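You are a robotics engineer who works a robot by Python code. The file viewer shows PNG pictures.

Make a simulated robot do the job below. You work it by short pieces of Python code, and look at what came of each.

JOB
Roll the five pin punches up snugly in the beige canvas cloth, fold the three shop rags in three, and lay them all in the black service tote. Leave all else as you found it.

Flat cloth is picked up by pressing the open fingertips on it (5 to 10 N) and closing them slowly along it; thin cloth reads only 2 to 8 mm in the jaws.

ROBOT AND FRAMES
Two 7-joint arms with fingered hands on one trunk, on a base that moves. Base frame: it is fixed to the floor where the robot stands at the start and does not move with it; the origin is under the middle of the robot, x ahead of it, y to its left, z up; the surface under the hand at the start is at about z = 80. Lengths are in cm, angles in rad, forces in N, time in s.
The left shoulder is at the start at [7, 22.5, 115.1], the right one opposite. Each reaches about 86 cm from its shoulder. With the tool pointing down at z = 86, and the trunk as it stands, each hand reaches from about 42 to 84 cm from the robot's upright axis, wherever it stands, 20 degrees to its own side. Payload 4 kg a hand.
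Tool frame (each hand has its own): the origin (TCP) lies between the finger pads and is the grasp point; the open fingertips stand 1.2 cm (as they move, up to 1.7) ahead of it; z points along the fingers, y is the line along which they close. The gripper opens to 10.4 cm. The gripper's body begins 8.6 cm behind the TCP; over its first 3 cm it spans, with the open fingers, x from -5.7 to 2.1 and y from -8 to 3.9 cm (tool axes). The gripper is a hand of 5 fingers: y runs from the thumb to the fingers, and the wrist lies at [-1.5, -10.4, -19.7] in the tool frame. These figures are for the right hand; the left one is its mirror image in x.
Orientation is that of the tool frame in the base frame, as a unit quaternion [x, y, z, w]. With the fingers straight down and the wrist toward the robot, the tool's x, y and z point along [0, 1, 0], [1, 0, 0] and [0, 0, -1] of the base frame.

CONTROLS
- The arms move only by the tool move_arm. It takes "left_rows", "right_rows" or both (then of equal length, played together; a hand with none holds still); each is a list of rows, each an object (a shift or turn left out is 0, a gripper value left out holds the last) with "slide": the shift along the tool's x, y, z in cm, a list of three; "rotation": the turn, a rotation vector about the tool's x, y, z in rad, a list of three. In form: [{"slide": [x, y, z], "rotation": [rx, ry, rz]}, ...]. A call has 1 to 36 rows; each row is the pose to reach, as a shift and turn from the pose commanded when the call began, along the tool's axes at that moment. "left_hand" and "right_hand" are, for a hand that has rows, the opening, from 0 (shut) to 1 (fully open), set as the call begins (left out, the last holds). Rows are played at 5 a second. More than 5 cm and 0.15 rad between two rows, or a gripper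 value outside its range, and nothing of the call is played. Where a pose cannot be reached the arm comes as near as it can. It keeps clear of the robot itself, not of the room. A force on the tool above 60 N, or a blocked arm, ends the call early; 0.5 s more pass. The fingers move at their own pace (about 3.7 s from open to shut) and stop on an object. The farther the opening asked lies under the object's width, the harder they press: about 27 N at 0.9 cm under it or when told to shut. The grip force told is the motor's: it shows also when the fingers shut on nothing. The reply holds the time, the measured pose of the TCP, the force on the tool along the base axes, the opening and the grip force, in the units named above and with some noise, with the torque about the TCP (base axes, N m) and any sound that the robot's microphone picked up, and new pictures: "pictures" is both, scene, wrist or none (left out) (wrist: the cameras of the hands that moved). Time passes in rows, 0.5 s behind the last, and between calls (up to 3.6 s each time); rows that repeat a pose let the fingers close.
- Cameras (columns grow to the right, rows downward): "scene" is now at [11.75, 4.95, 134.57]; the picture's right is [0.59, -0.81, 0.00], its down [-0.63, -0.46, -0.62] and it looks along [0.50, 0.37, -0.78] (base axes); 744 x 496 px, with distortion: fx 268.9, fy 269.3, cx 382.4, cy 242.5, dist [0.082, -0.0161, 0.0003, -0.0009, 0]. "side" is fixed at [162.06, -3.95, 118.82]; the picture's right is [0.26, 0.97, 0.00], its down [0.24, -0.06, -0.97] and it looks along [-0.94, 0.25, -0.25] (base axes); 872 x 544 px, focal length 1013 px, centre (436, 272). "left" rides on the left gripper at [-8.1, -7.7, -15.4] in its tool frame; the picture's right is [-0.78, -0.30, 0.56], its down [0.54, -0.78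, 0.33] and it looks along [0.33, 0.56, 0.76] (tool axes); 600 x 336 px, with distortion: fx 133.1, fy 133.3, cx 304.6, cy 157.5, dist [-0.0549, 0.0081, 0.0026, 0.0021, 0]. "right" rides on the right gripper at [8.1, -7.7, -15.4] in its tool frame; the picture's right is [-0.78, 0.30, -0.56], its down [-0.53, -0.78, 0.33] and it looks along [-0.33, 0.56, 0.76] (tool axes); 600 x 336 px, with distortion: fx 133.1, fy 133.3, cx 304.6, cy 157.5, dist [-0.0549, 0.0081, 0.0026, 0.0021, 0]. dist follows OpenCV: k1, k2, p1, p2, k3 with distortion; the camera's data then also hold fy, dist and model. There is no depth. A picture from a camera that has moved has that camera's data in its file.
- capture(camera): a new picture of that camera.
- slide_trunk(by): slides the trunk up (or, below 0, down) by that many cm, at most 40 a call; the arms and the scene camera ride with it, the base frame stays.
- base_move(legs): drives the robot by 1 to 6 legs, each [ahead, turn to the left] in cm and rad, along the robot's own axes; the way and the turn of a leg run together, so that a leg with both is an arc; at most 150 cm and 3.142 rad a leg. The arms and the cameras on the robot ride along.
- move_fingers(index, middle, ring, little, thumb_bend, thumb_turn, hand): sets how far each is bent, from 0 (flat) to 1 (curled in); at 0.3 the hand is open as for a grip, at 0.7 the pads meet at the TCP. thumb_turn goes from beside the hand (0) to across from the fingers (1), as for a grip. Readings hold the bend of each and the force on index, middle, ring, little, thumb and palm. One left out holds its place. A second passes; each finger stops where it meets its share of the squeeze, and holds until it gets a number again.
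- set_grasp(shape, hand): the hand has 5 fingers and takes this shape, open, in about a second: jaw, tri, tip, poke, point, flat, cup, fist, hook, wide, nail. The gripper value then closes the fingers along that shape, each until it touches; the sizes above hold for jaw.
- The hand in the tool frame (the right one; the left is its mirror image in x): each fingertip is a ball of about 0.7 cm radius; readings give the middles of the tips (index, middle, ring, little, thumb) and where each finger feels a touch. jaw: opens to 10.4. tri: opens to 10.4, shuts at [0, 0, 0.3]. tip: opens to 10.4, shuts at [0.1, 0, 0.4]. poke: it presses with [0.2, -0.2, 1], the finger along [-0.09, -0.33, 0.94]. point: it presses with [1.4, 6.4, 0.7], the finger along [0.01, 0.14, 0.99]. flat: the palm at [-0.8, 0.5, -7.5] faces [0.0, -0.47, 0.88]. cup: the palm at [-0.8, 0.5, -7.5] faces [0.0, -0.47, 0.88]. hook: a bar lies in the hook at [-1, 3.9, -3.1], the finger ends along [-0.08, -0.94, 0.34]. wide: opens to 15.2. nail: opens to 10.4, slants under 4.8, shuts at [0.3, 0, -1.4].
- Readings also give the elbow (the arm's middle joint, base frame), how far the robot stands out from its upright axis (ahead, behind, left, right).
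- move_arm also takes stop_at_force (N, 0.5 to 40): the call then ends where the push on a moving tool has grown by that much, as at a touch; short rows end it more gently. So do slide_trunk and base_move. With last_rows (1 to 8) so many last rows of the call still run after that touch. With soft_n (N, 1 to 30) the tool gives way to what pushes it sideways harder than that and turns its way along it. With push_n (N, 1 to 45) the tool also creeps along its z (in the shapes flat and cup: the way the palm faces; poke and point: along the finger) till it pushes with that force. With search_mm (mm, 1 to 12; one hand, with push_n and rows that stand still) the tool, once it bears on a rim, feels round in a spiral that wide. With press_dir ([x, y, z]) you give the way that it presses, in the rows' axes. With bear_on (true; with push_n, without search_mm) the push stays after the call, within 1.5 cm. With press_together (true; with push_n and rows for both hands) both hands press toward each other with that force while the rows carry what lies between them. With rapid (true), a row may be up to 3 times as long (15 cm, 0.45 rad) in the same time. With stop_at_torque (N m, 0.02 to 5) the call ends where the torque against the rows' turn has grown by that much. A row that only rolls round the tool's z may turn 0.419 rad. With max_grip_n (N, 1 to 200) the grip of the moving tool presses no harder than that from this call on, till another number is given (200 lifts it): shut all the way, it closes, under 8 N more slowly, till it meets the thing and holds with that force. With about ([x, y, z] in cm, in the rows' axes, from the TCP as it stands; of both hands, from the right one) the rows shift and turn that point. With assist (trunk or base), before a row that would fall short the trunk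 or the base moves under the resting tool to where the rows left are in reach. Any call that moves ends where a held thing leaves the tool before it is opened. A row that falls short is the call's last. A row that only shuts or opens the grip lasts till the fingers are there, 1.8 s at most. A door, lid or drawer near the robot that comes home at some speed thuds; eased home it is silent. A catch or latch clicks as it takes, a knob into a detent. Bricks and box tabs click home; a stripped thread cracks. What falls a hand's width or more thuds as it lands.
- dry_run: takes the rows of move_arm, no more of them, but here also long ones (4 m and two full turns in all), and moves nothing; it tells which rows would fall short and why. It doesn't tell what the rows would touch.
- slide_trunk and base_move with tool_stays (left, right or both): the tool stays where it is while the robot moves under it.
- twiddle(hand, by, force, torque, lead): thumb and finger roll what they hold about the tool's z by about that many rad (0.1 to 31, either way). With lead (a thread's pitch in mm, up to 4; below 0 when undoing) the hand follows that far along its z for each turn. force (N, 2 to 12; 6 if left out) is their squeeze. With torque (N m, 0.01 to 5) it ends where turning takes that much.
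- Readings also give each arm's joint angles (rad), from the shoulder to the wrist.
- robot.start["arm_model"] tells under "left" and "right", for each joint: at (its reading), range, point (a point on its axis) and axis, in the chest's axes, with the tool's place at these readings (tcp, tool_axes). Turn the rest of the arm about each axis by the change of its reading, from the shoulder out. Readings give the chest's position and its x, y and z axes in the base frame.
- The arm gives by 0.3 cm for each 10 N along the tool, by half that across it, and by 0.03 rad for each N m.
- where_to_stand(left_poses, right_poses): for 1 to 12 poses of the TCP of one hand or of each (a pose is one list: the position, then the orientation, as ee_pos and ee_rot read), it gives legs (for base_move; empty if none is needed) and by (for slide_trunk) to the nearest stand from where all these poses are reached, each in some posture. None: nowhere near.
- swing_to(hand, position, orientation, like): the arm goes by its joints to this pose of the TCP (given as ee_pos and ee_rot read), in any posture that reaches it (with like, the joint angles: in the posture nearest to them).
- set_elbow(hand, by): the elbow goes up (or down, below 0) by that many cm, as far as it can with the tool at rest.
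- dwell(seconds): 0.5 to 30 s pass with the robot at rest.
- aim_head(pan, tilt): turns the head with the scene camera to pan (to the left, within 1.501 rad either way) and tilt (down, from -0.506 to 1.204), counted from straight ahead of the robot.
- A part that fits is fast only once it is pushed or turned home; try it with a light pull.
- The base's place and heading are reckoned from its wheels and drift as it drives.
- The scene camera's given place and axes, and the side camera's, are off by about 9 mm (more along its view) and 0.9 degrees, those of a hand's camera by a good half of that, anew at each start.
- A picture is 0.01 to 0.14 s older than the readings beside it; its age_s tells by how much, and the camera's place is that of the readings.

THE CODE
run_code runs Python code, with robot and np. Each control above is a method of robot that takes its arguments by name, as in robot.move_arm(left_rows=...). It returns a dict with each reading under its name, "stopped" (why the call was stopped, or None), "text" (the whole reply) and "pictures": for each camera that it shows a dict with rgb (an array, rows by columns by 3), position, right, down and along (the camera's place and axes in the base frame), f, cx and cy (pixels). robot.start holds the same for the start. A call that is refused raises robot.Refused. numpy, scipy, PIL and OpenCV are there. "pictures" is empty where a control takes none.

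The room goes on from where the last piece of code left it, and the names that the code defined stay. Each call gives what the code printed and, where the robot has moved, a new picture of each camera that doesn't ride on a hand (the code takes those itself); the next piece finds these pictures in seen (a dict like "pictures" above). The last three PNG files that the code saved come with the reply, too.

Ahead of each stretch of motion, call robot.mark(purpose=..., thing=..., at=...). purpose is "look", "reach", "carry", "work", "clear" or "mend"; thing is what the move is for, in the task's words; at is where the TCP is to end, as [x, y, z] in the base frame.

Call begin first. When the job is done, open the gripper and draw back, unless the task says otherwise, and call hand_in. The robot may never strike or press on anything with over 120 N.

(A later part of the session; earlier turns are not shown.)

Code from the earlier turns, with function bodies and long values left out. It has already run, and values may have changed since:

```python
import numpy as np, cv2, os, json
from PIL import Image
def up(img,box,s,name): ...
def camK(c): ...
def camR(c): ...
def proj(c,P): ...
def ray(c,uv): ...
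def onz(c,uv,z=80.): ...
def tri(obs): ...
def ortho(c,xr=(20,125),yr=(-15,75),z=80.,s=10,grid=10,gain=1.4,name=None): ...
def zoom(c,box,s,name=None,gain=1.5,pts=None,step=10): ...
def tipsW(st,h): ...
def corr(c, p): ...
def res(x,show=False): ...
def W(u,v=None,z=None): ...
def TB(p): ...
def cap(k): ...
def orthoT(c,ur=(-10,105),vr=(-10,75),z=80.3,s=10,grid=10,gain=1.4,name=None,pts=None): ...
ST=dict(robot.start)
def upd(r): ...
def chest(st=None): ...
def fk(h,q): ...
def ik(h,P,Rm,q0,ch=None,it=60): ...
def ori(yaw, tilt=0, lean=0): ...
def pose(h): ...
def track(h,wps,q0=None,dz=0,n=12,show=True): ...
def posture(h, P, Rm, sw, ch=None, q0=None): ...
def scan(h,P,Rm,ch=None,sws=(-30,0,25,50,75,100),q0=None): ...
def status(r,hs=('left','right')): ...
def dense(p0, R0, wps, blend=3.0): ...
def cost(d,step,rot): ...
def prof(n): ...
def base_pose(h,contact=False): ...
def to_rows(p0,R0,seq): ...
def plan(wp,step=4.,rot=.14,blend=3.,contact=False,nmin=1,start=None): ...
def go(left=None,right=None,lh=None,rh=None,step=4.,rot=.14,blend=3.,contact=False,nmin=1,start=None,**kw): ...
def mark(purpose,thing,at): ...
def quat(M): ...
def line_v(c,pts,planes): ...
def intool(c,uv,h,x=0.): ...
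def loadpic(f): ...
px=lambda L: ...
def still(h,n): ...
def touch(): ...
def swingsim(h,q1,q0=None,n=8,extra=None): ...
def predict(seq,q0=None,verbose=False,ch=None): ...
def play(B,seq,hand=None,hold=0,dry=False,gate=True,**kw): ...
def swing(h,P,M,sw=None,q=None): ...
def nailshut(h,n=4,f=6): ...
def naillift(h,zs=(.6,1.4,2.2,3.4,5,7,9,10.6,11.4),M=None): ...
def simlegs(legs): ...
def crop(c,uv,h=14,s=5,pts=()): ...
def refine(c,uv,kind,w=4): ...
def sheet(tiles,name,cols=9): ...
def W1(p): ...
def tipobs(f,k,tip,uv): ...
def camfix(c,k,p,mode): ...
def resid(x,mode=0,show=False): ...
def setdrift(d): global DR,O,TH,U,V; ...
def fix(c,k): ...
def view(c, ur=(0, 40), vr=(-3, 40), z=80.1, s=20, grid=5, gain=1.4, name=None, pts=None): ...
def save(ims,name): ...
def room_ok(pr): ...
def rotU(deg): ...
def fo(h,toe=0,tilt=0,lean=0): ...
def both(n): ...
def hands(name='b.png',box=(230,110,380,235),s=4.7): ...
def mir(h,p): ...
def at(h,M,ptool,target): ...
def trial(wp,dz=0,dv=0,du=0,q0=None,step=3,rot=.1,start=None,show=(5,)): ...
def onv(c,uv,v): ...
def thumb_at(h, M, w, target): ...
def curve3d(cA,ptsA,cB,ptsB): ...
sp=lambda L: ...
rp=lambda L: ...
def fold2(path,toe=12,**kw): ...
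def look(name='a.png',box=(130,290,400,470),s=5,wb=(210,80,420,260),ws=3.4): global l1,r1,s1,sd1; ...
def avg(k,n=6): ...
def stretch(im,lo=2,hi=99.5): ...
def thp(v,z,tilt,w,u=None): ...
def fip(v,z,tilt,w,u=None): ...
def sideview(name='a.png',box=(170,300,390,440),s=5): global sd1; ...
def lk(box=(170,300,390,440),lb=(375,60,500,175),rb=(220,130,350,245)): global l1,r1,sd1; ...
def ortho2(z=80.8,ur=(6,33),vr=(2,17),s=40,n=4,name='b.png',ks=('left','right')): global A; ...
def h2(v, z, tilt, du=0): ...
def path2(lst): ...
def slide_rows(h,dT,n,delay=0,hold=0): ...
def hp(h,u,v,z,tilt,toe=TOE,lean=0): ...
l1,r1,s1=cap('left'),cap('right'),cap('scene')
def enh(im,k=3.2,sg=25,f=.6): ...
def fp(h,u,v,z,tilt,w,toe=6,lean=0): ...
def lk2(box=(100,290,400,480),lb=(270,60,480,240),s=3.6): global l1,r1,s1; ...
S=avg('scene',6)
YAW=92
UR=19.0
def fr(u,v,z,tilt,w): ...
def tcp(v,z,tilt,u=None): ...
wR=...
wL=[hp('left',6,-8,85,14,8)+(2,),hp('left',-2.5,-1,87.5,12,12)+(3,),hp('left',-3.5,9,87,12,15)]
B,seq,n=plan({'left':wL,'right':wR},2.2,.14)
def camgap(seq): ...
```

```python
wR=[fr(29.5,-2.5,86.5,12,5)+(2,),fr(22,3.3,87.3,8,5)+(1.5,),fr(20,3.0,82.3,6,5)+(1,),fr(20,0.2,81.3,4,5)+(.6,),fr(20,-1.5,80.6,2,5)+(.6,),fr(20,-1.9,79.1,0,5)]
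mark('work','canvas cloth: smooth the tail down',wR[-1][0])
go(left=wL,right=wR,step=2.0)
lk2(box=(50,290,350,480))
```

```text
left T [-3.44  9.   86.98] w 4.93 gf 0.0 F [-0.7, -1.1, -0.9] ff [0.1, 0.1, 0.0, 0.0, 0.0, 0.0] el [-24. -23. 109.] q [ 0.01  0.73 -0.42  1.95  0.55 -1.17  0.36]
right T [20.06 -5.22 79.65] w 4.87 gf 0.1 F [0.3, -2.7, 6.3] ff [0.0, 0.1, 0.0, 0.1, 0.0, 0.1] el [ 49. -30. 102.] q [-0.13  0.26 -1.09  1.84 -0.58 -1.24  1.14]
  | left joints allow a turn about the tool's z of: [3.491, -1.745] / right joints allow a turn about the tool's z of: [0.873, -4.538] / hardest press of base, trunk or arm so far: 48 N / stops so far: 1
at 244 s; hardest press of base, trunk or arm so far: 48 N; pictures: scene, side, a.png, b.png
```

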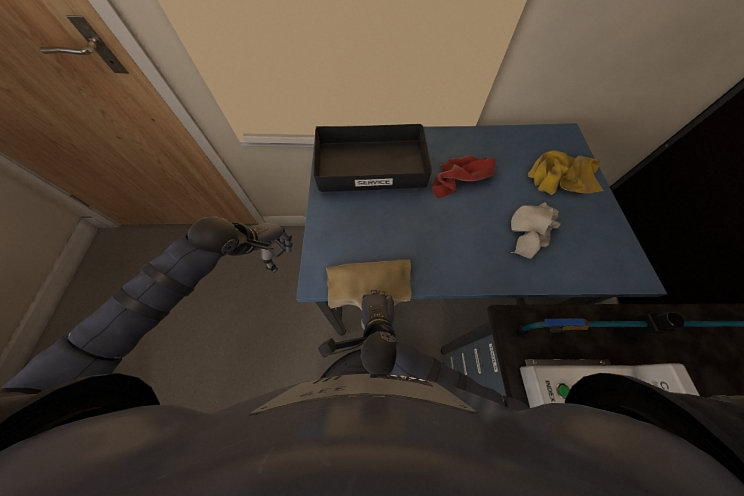

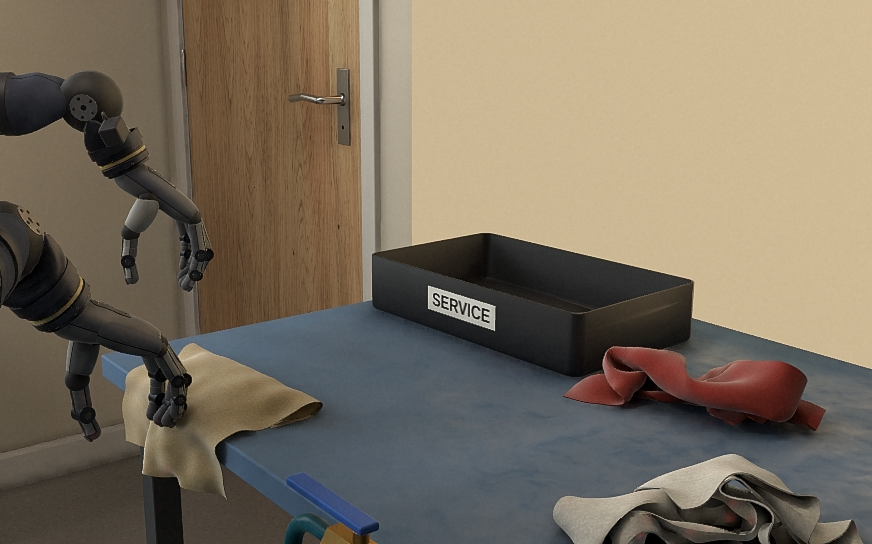

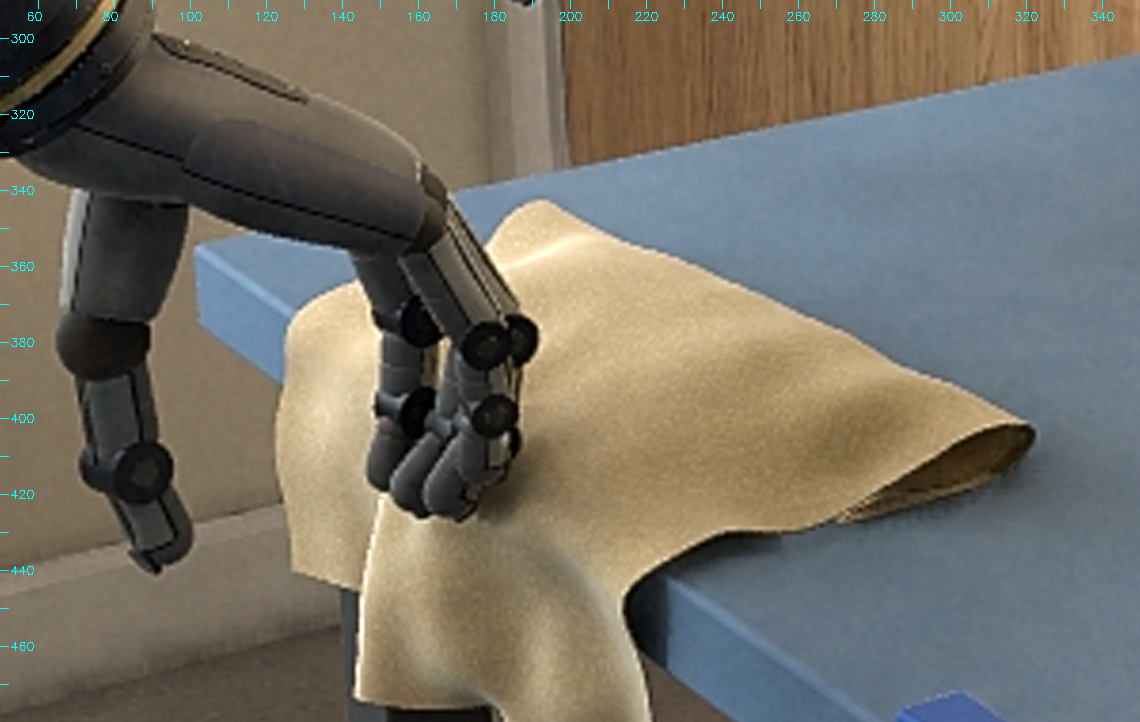

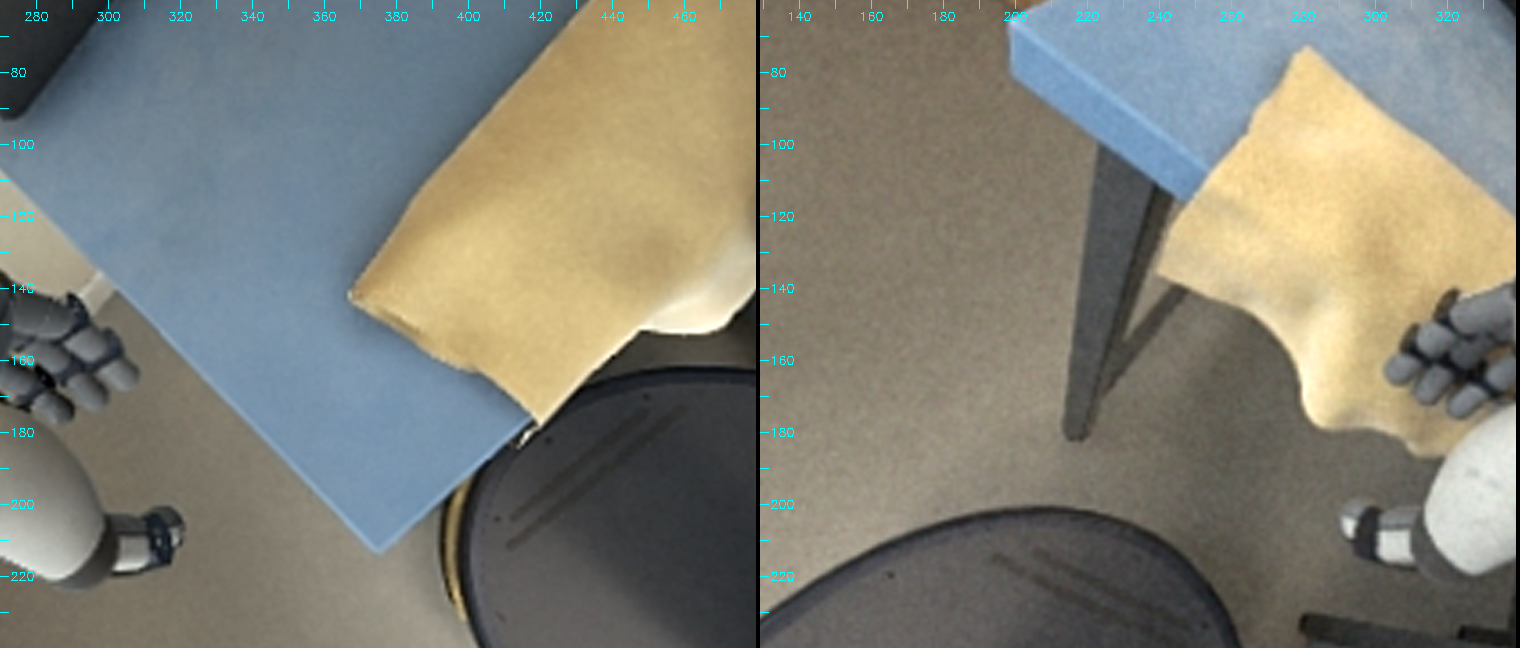

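```python
wR=[fr(20,-2.4,82.5,0,6.8)+(1,),fr(19.4,5,86,-2,6.8)+(2.5,),tcp(7.2,85,-3)]
mark('reach','canvas roll',tcp(7.2,81.3,-3)[0])
go(right=wR,rh=.66,step=2.2,contact=True)
ortho2(z=81,ur=(5,34),vr=(-2,13),s=36)
sideview(box=(100,290,400,480),s=3.8);
```

```text
right T [19.05  7.27 84.88] w 6.9 gf 0.0 F [1.2, -2.8, 0.7] ff [0.1, 0.1, 0.0, 0.1, 0.0, 0.0] el [ 46. -22. 102.] q [ 0.1   0.14 -0.95  1.78 -0.38 -1.3   0.94]
  | right joints allow a turn about the tool's z of: [0.524, -4.363] / hardest press of base, trunk or arm so far: 48 N / stops so far: 1
at 246 s; hardest press of base, trunk or arm so far: 48 N; pictures: scene, side, b.png, a.png
```

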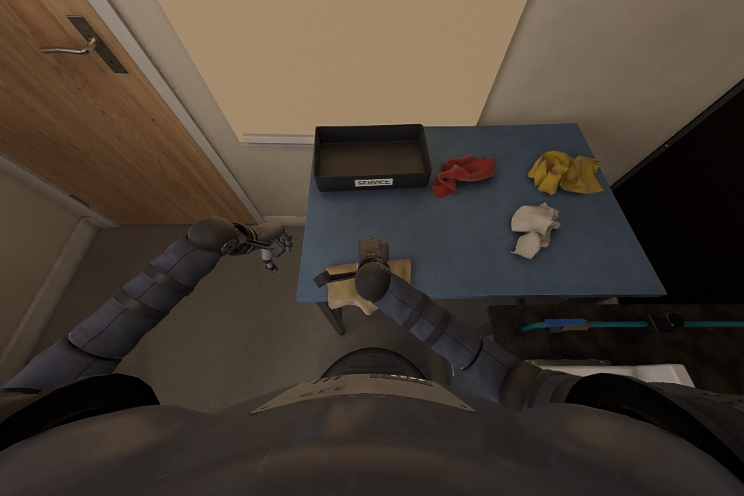

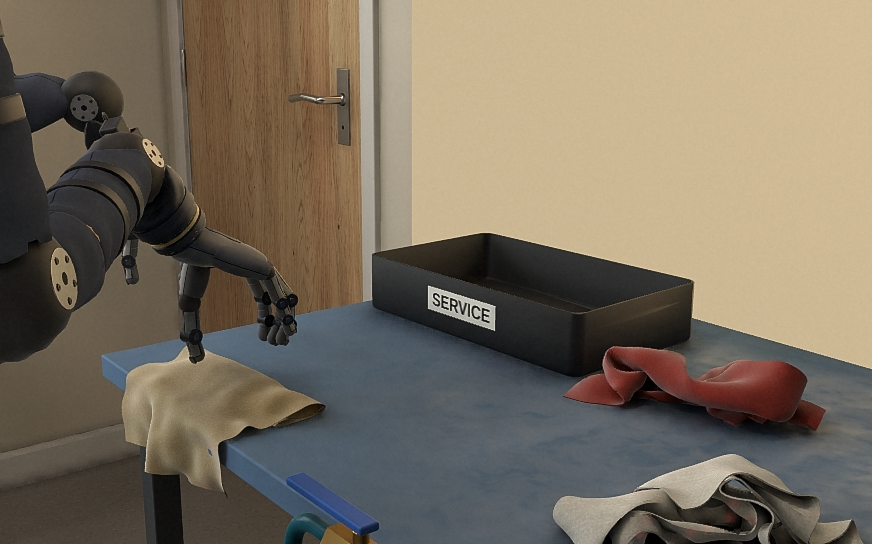

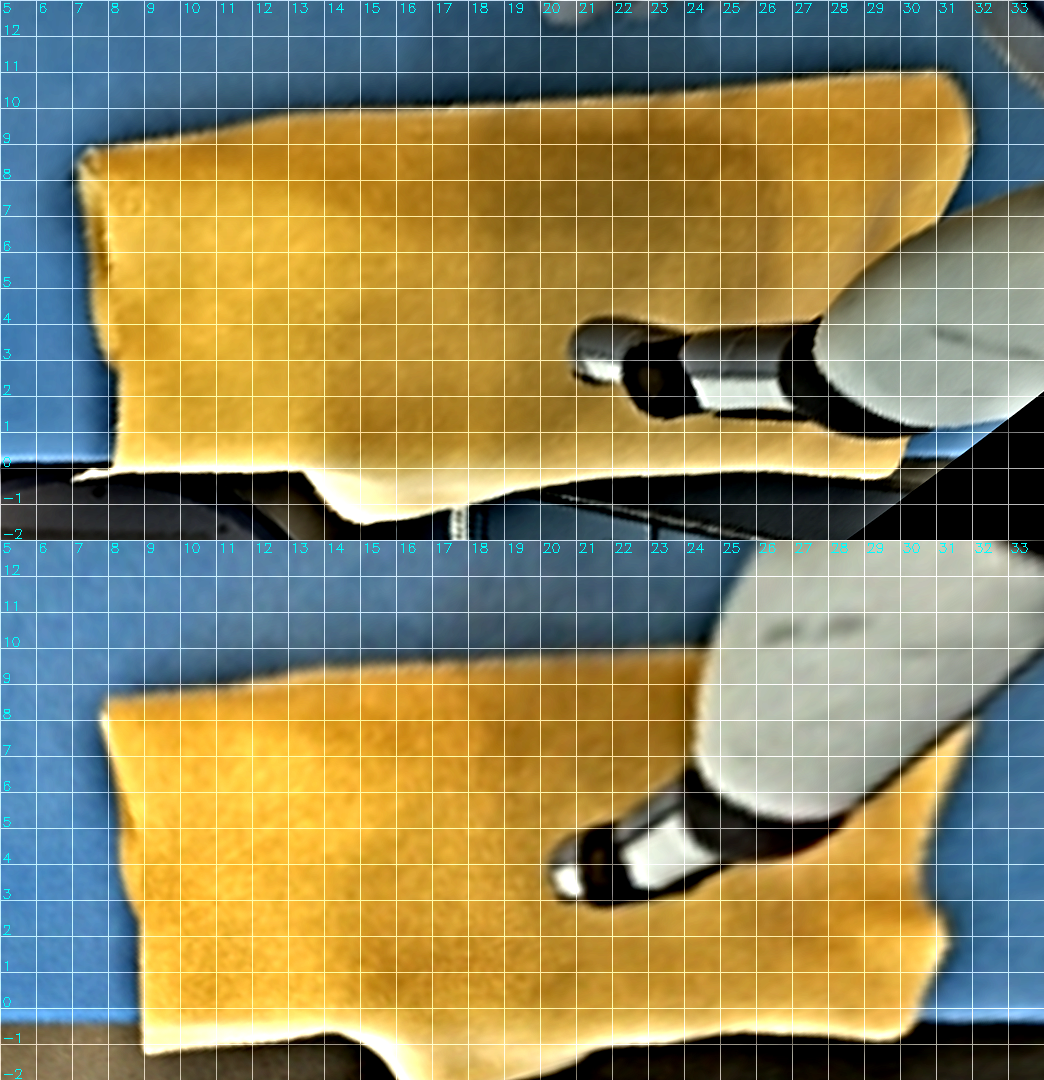

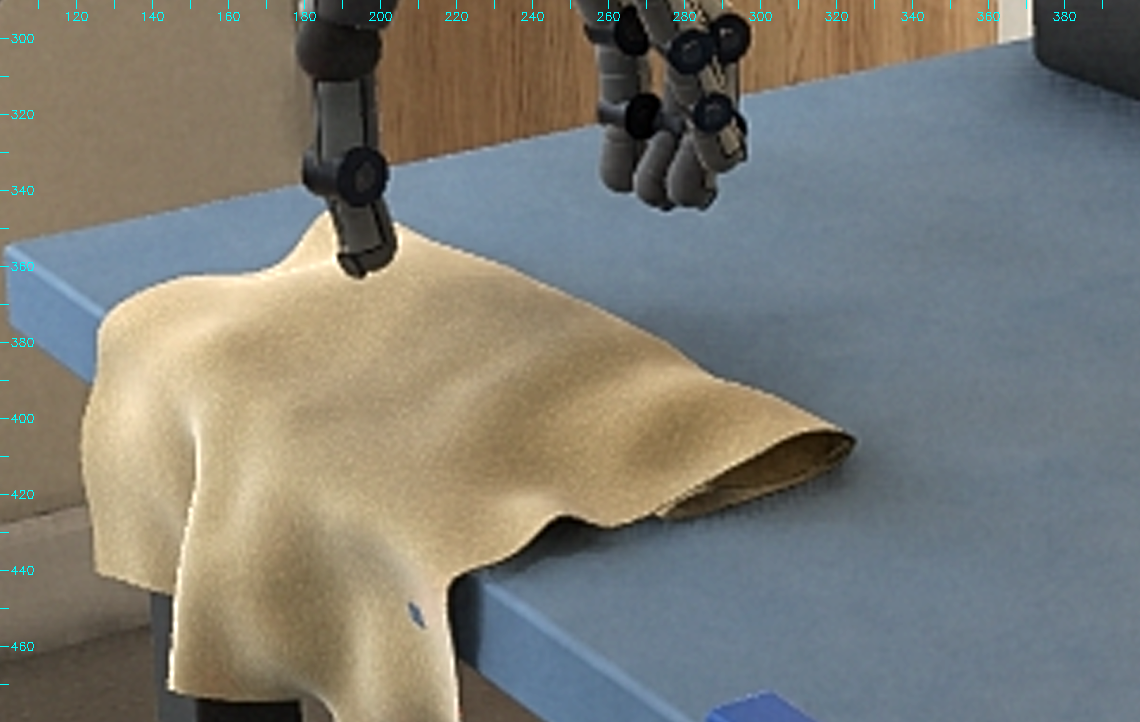

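```python
go(right=[tcp(7.2,81.28,-1)],step=1.3,stop_at_force=10)
print(TB(tipsW(ST,'right')).round(2).tolist())
mark('work','canvas roll: roll up the tail',tcp(9.5,83,50)[0])
r=robot.move_arm(**still('right',6),right_hand=0.1,max_grip_n=22); status(r,('right',))
print(TB(tipsW(ST,'right')).round(2).tolist())
lk(box=(120,300,350,460),lb=(375,60,520,185),rb=(215,130,360,255))
```

```text
right T [19.01  7.22 81.28] w 6.87 gf 0.2 F [-0.4, -1.2, 2.9] ff [0.0, 0.0, 0.1, 0.1, 0.0, 0.1] el [ 46. -22. 102.] q [ 0.1   0.14 -0.96  1.67 -0.38 -1.21  0.99]
  | right joints allow a turn about the tool's z of: [0.524, -4.189] / hardest press of base, trunk or arm so far: 48 N / stops so far: 1
[[18.27, 11.36, 80.99], [19.95, 11.47, 80.94], [21.64, 11.5, 81.27], [23.18, 11.63, 82.74], [19.18, 3.03, 80.88]]
right T [18.95  7.28 81.62] w 3.94 gf 4.8 F [-1.7, -1.7, 6.2] ff [0.3, 0.1, 0.3, 0.0, 0.1, 0.0] el [ 46. -22. 102.] q [ 0.1   0.14 -0.96  1.68 -0.38 -1.21  0.99]
  | right joints allow a turn about the tool's z of: [0.524, -4.189] / hardest press of base, trunk or arm so far: 48 N / stops so far: 1
[[18.36, 9.77, 81.24], [19.99, 9.63, 81.27], [21.65, 9.47, 81.51], [23.19, 9.14, 82.81], [18.98, 3.55, 81.14]]
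[[18.36, 9.77, 81.24], [19.99, 9.63, 81.27], [21.65, 9.47, 81.51], [23.19, 9.14, 82.81], [18.98, 3.55, 81.14]]
at 251 s; hardest press of base, trunk or arm so far: 48 N; pictures: scene, side, a.png, b.png
```

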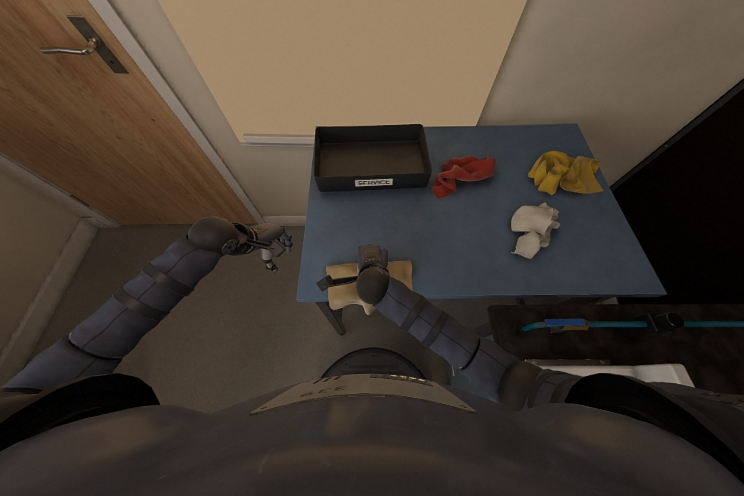

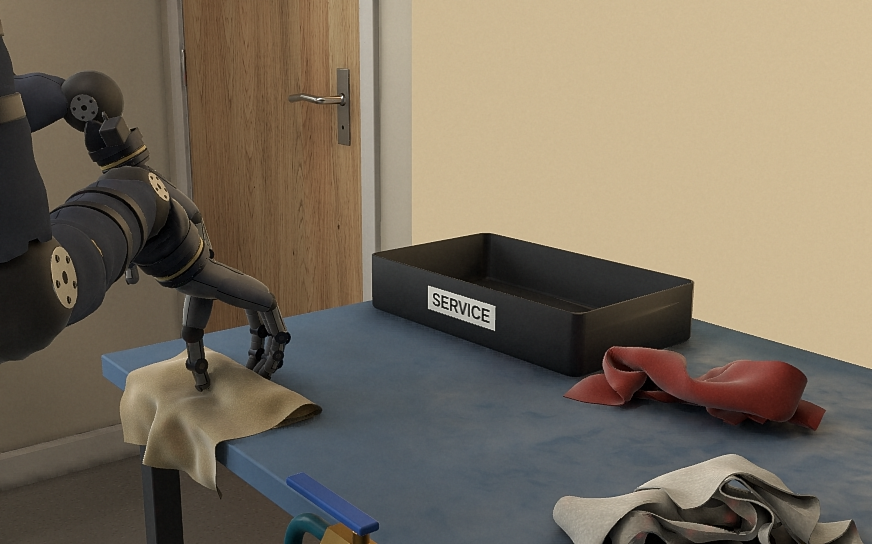

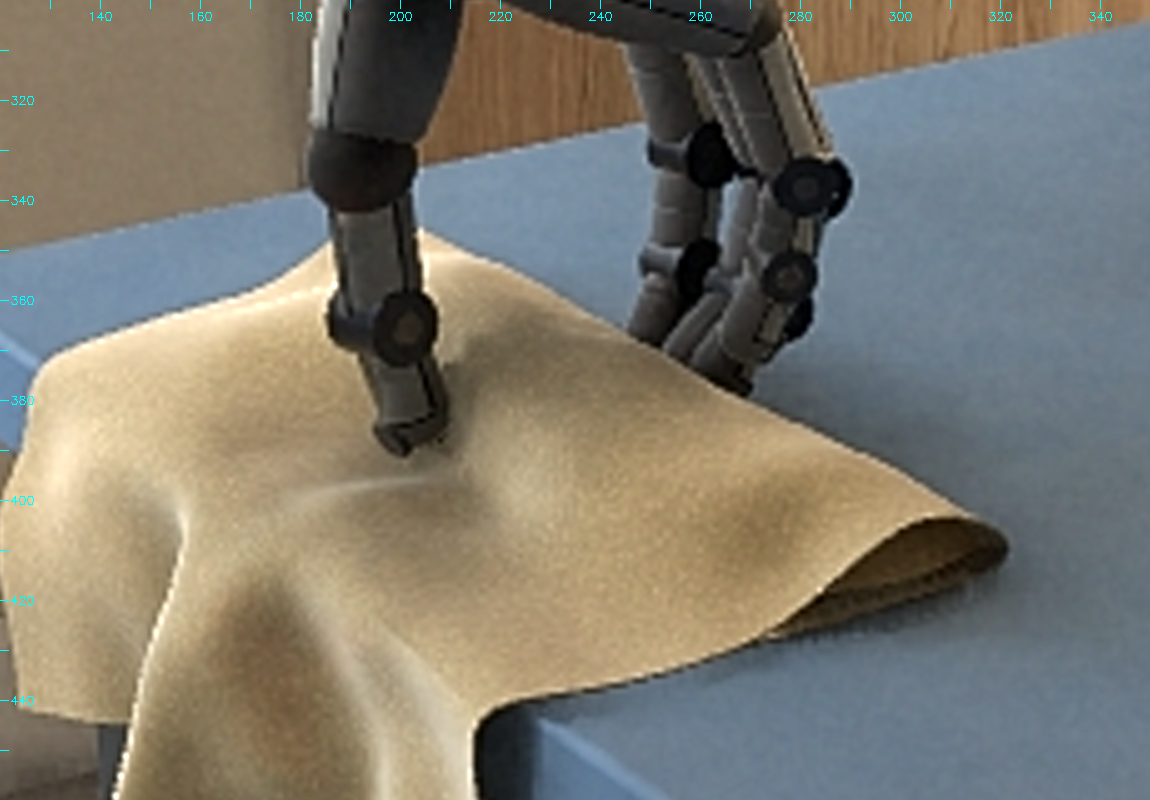

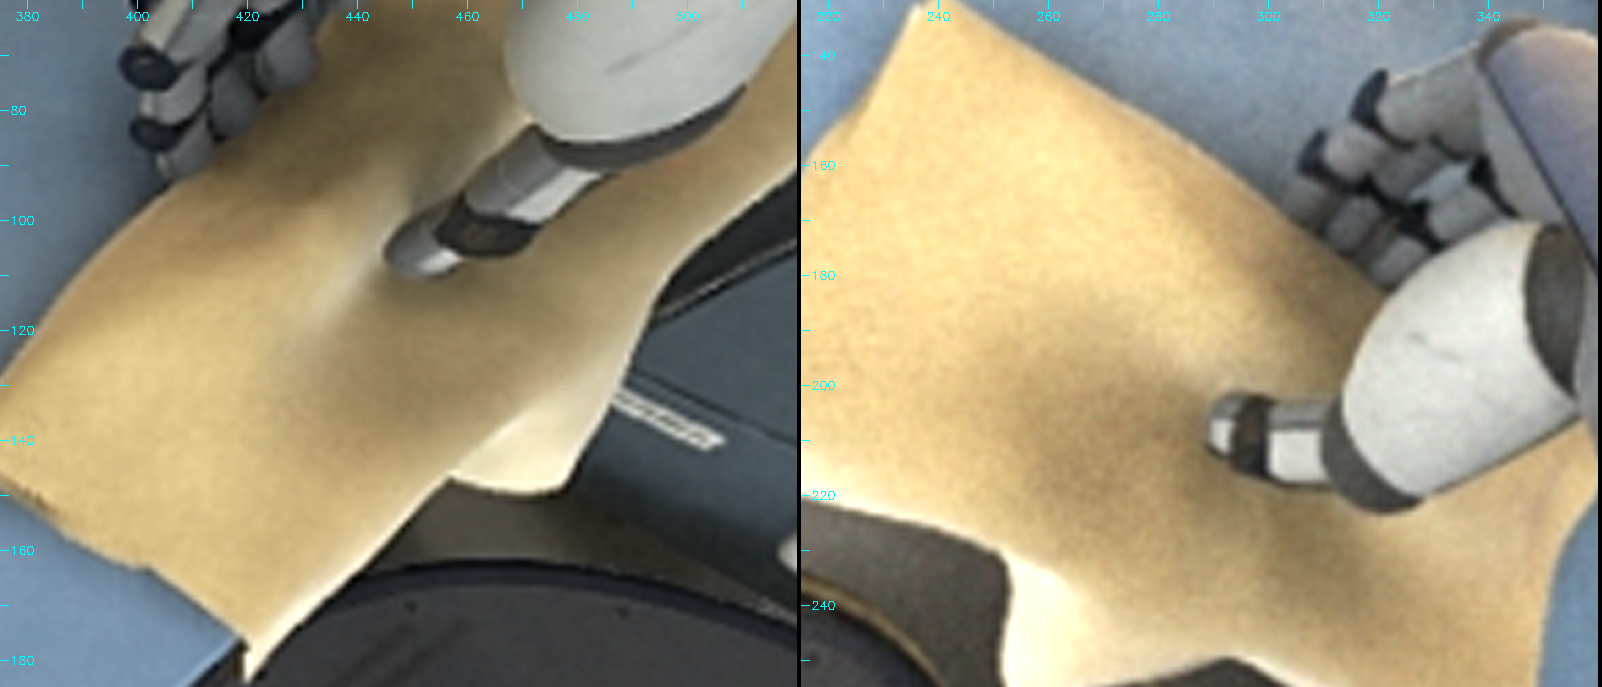

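```python
r=robot.move_arm(right_rows=slide_rows('right',[0,0,-.4],3,hold=3),right_hand=0.0,max_grip_n=25); status(r,('right',))
print(TB(tipsW(ST,'right')).round(2).tolist()); print(r['text'])
```

```text
right T [18.96  7.25 81.34] w 4.06 gf 12.1 F [-1.9, -1.5, 12.4] ff [0.2, 0.4, 0.2, 0.1, 0.5, 0.0] el [ 46. -22. 102.] q [ 0.1   0.14 -0.96  1.67 -0.38 -1.2   0.99]
  | right joints allow a turn about the tool's z of: [0.524, -4.189] / hardest press of base, trunk or arm so far: 48 N / stops so far: 1
[[18.33, 9.7, 80.99], [19.98, 9.75, 81.0], [21.73, 9.5, 81.22], [23.2, 9.1, 82.52], [18.97, 3.52, 80.87]]
time_s: 252.5
left_ee_pos: [36.12, -2.91, 86.96]
left_ee_rot: [-0.068, 0.992, -0.1, 0.033]
left_wrist_force: [-1.3, -1.6, -0.2]
left_mean force: [-1.21, -1.73, -0.21]
left_wrist_torque: [0.21, -0.31, -0.15]
left_gripper_width: 4.93
left_finger_force: 0.1
left_shape: jaw
left_bend: [0.51, 0.51, 0.51, 0.5, 0.51, 1.0]
left_finger forces: [0.0, 0.1, 0.0, 0.0, 0.1, 0.0]
left_fingertips: [[-0.59, 3.21, 0.41], [1.08, 3.21, 0.43], [2.75, 3.08, 0.01], [4.21, 3.51, -1.21], [-0.01, -3.27, 0.33]]
left_joint angles: [0.01, 0.728, -0.422, 1.948, 0.553, -1.168, 0.363]
left_elbow: [29.8, -40.1, 108.9]
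right_ee_pos: [57.5, 4.17, 81.34]
right_ee_rot: [-0.215, 0.977, 0.012, -0.005]
right_wrist_force: [-1.9, -1.5, 12.4]
right_mean force: [-2.05, -1.04, 11.81]
right_wrist_torque: [-0.04, -0.37, -0.1]
right_gripper_width: 4.06
right_finger_force: 12.1
right_shape: jaw
right_bend: [0.56, 0.57, 0.59, 0.63, 0.51, 1.0]
right_finger forces: [0.2, 0.4, 0.2, 0.1, 0.5, 0.0]
right_fingertips: [[0.54, 2.46, 0.42], [-1.11, 2.46, 0.4], [-2.85, 2.15, 0.16], [-4.3, 1.73, -1.16], [0.11, -3.74, 0.37]]
right_touch: [-, [-1.16, 1.8, 0.56], -, -, [0.05, -3.09, 0.48]]
right_joint angles: [0.105, 0.143, -0.958, 1.667, -0.377, -1.203, 0.991]
right_elbow: [93.6, -12.8, 101.5]
right joints allow a turn about the tool's z of: [0.524, -4.189]
trunk travel left (down, up): [-83.6, 10.4]
robot x, y, heading: [74.1, -32.95, 1.941]
stands out: [49.0, 27.0, 52.0, 32.0]
chest position: [73.96, -32.84, 134.1]
chest axes: [[-0.3604, 0.9328, 0.0006], [-0.9328, -0.3604, -0.0001], [0.0001, -0.0006, 1.0]]
head pan, tilt: [0.0, 1.101]
hardest press of base, trunk or arm so far: 48 N
stops so far: 1
at 252 s; hardest press of base, trunk or arm so far: 48 N; pictures: scene, side
```

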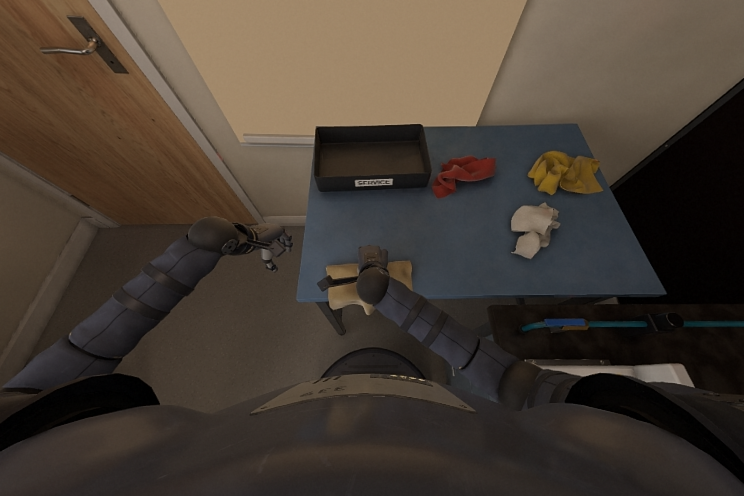

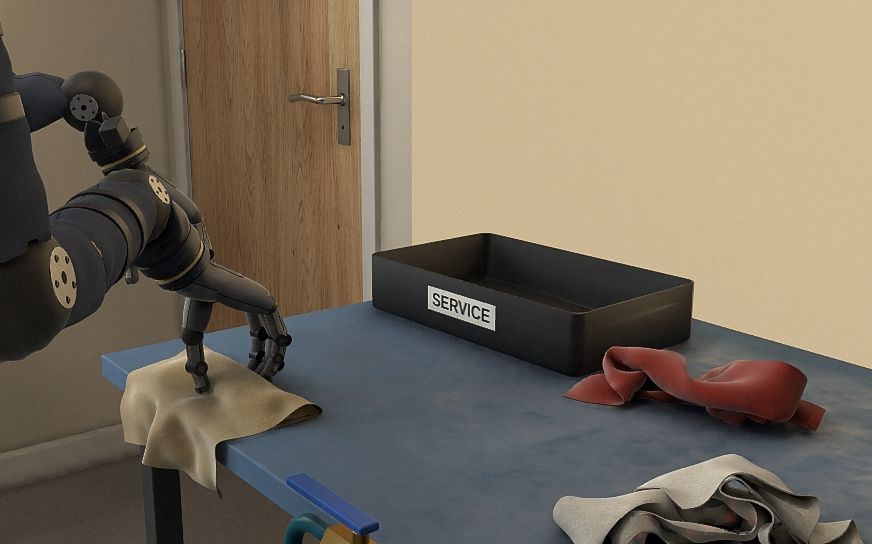

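```python
r=robot.move_arm(right_rows=slide_rows('right',[0,0,-.22],2,hold=3),right_hand=0.0); status(r,('right',))
print(TB(tipsW(ST,'right')).round(2).tolist(),ST['right_touch'])
if ST['right_finger_force']>14:
    r=robot.move_arm(right_rows=slide_rows('right',[0,0.3,2.4],7,hold=1)); status(r,('right',))
lk(box=(120,300,350,460),lb=(375,60,520,185),rb=(215,130,360,255))
```

```text
right T [18.89  7.29 81.33] w 3.77 gf 23.7 F [0.8, -1.2, 17.0] ff [0.5, 0.8, 0.0, 0.0, 1.0, 0.1] el [ 46. -22. 102.] q [ 0.11  0.14 -0.96  1.66 -0.38 -1.2   0.99]
  | right joints allow a turn about the tool's z of: [0.524, -4.189] / hardest press of base, trunk or arm so far: 48 N / stops so far: 1
[[18.25, 9.74, 80.98], [19.9, 9.8, 80.99], [21.57, 9.53, 81.39], [23.13, 9.15, 82.51], [18.88, 3.69, 80.95]] [[0.6, 1.93, 0.56], [-1.01, 1.79, 0.59], None, None, [0.05, -3.0, 0.49]]
right T [19.03  7.49 83.11] w 1.42 gf 13.5 F [-0.8, -1.4, -0.1] ff [0.1, 0.0, 0.0, 0.0, 0.0, 0.1] el [ 46. -22. 102.] q [ 0.11  0.14 -0.95  1.72 -0.36 -1.25  0.96]
  | right joints allow a turn about the tool's z of: [0.524, -4.189] / hardest press of base, trunk or arm so far: 48 N / stops so far: 1
[[18.4, 8.05, 82.91], [20.14, 8.36, 82.84], [21.68, 9.36, 83.23], [23.24, 8.5, 84.24], [18.95, 6.72, 83.15]]
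at 259 s; hardest press of base, trunk or arm so far: 48 N; pictures: scene, side, a.png, b.png
```

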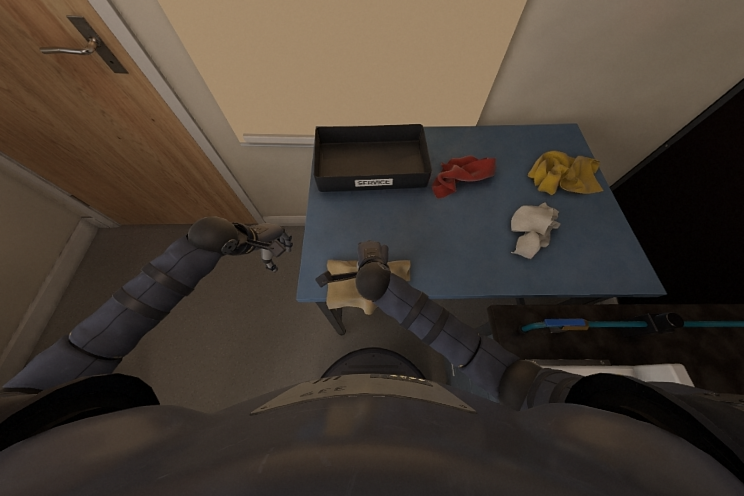

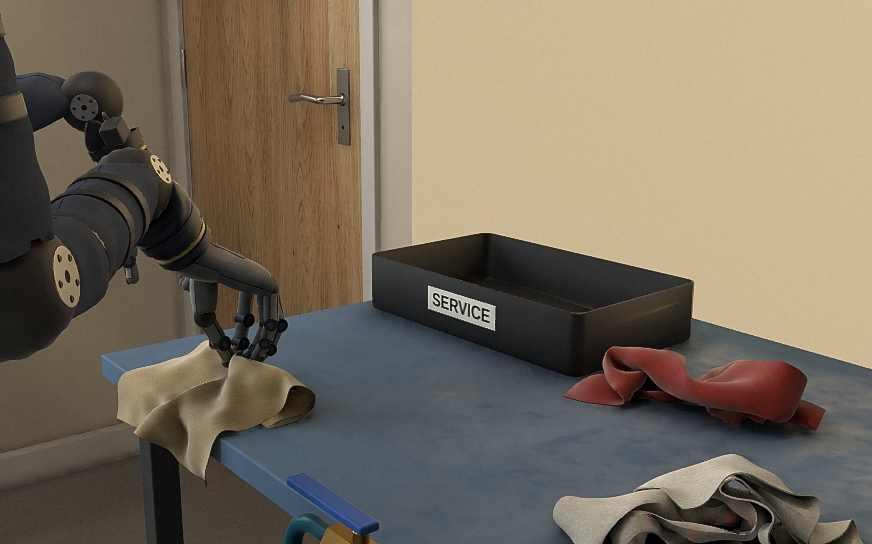

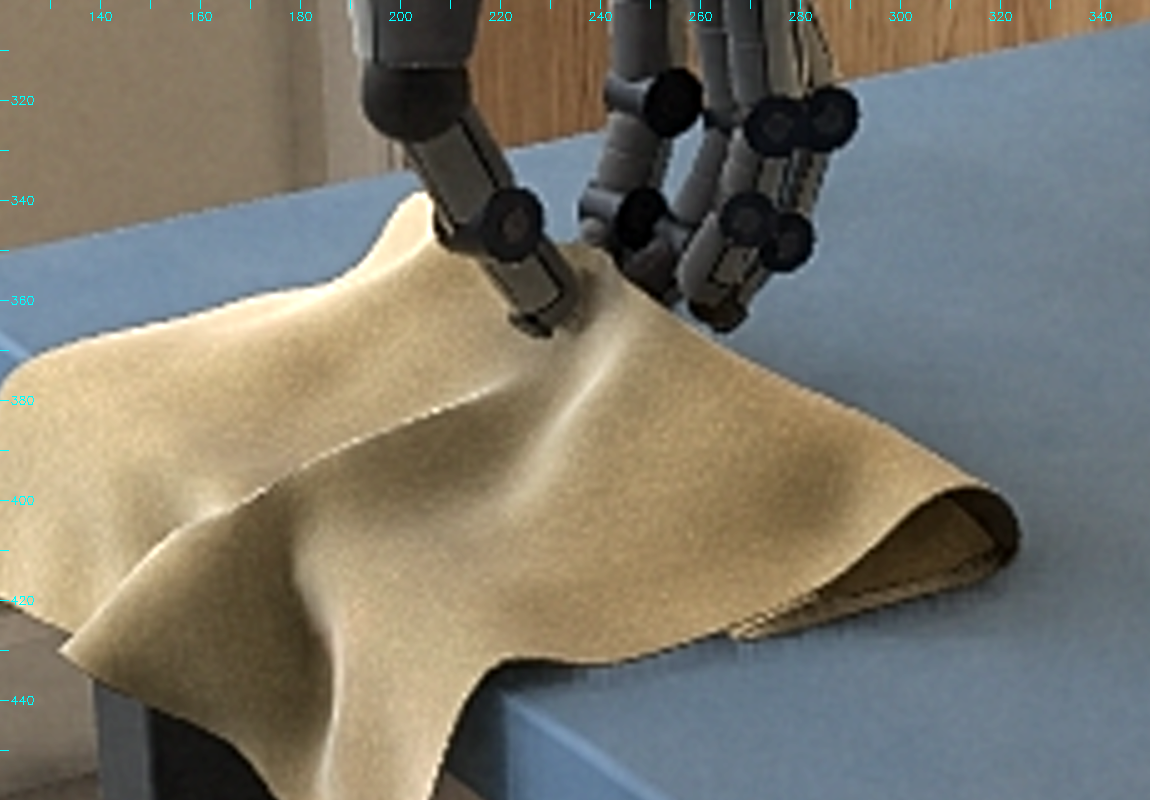

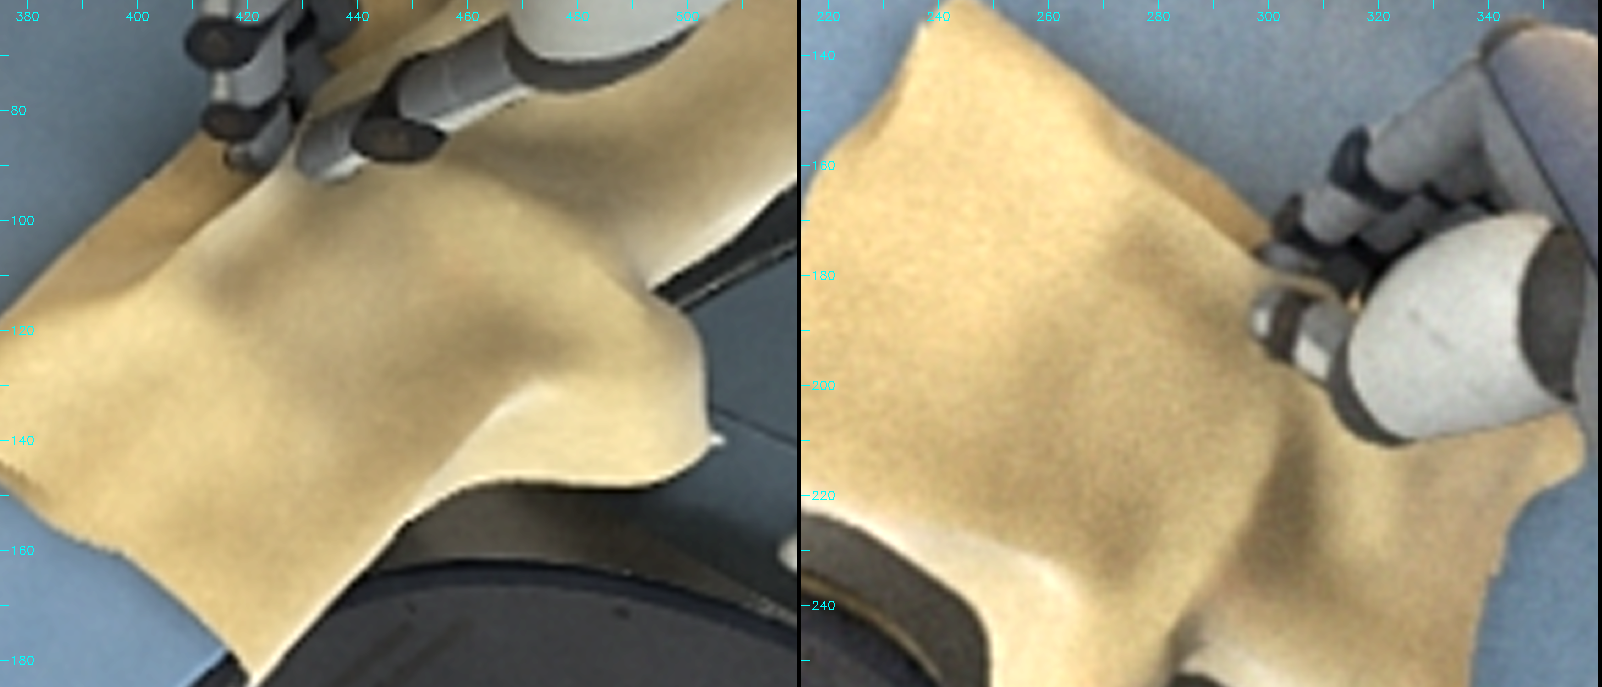

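```python
SD=avg('side',8); L=avg('left',6)
save([enh(zoom(SD,(255,385,335,440),9,gain=1.),3.5,f=.45,sg=60),enh(zoom(L,(350,115,440,190),7,gain=1.),2.6,f=.5,sg=60)],'a.png')
Image.fromarray(enh(view(L,(5,34),(-2,13),z=81,s=36,grid=1,gain=1.0),2.8)).save('b.png')
```

```text
at 260 s; hardest press of base, trunk or arm so far: 48 N; pictures: a.png, b.png
```

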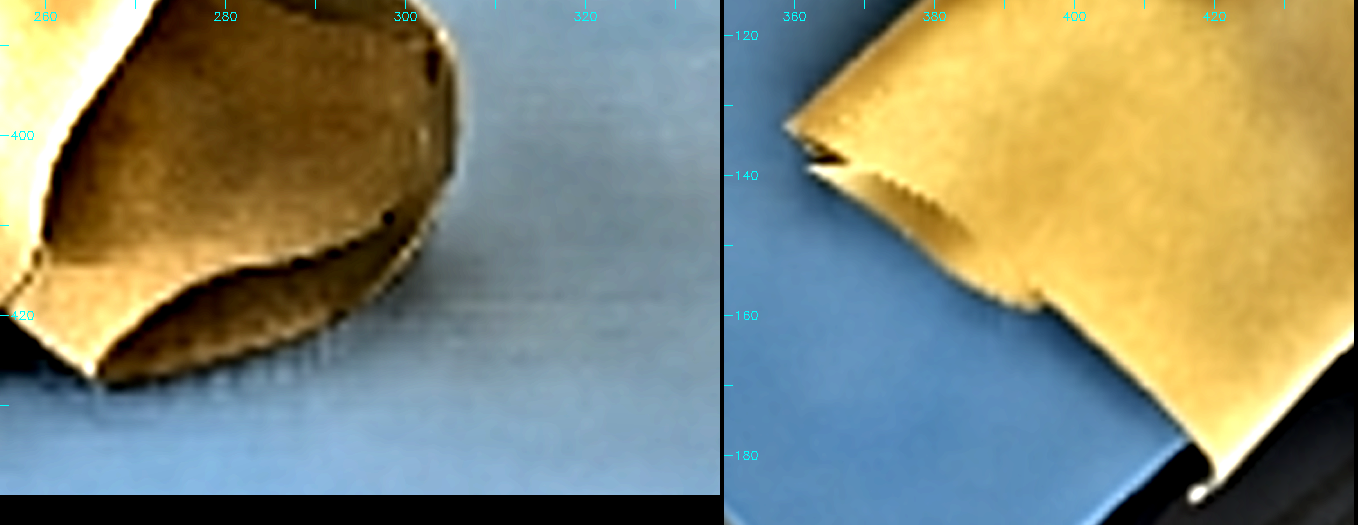

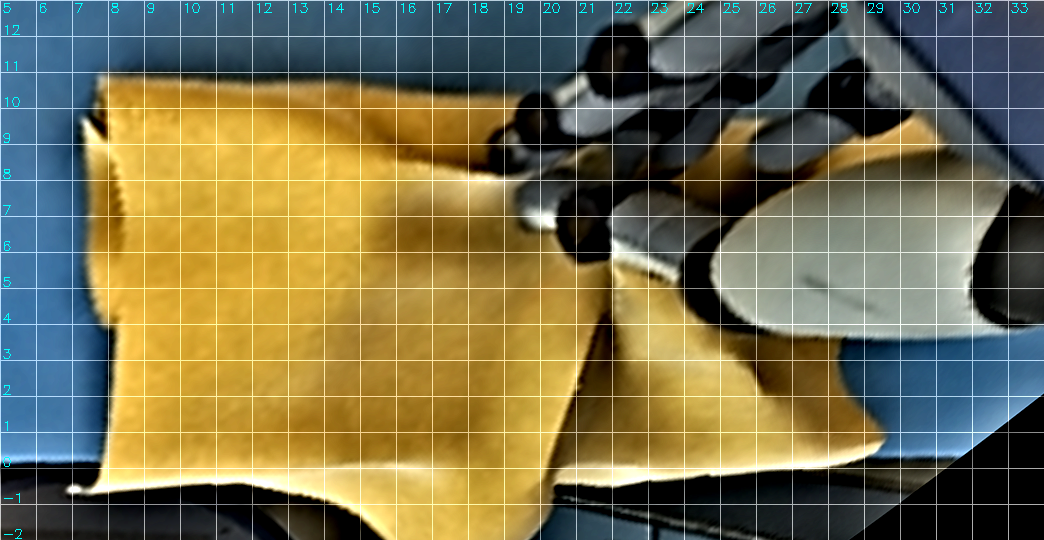

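```python
r=robot.dry_run(**still('right',1)); print(r['text'][:400])
lk(box=(100,300,350,500),lb=(350,40,540,200),rb=(215,130,360,255))
```

```text
every row is in reach
right fingertips at the last pose, as now bent (base frame): [[56.6, 4.6, 82.6], [58.6, 5.0, 82.7], [59.6, 6.1, 83.2], [61.3, 6.4, 84.3], [57.5, 3.8, 82.9]]
[[18.4, 8.05, 82.91], [20.14, 8.36, 82.84], [21.68, 9.36, 83.23], [23.24, 8.5, 84.24], [18.95, 6.72, 83.15]]
at 260 s; hardest press of base, trunk or arm so far: 48 N; pictures: scene, side, a.png, b.png
```

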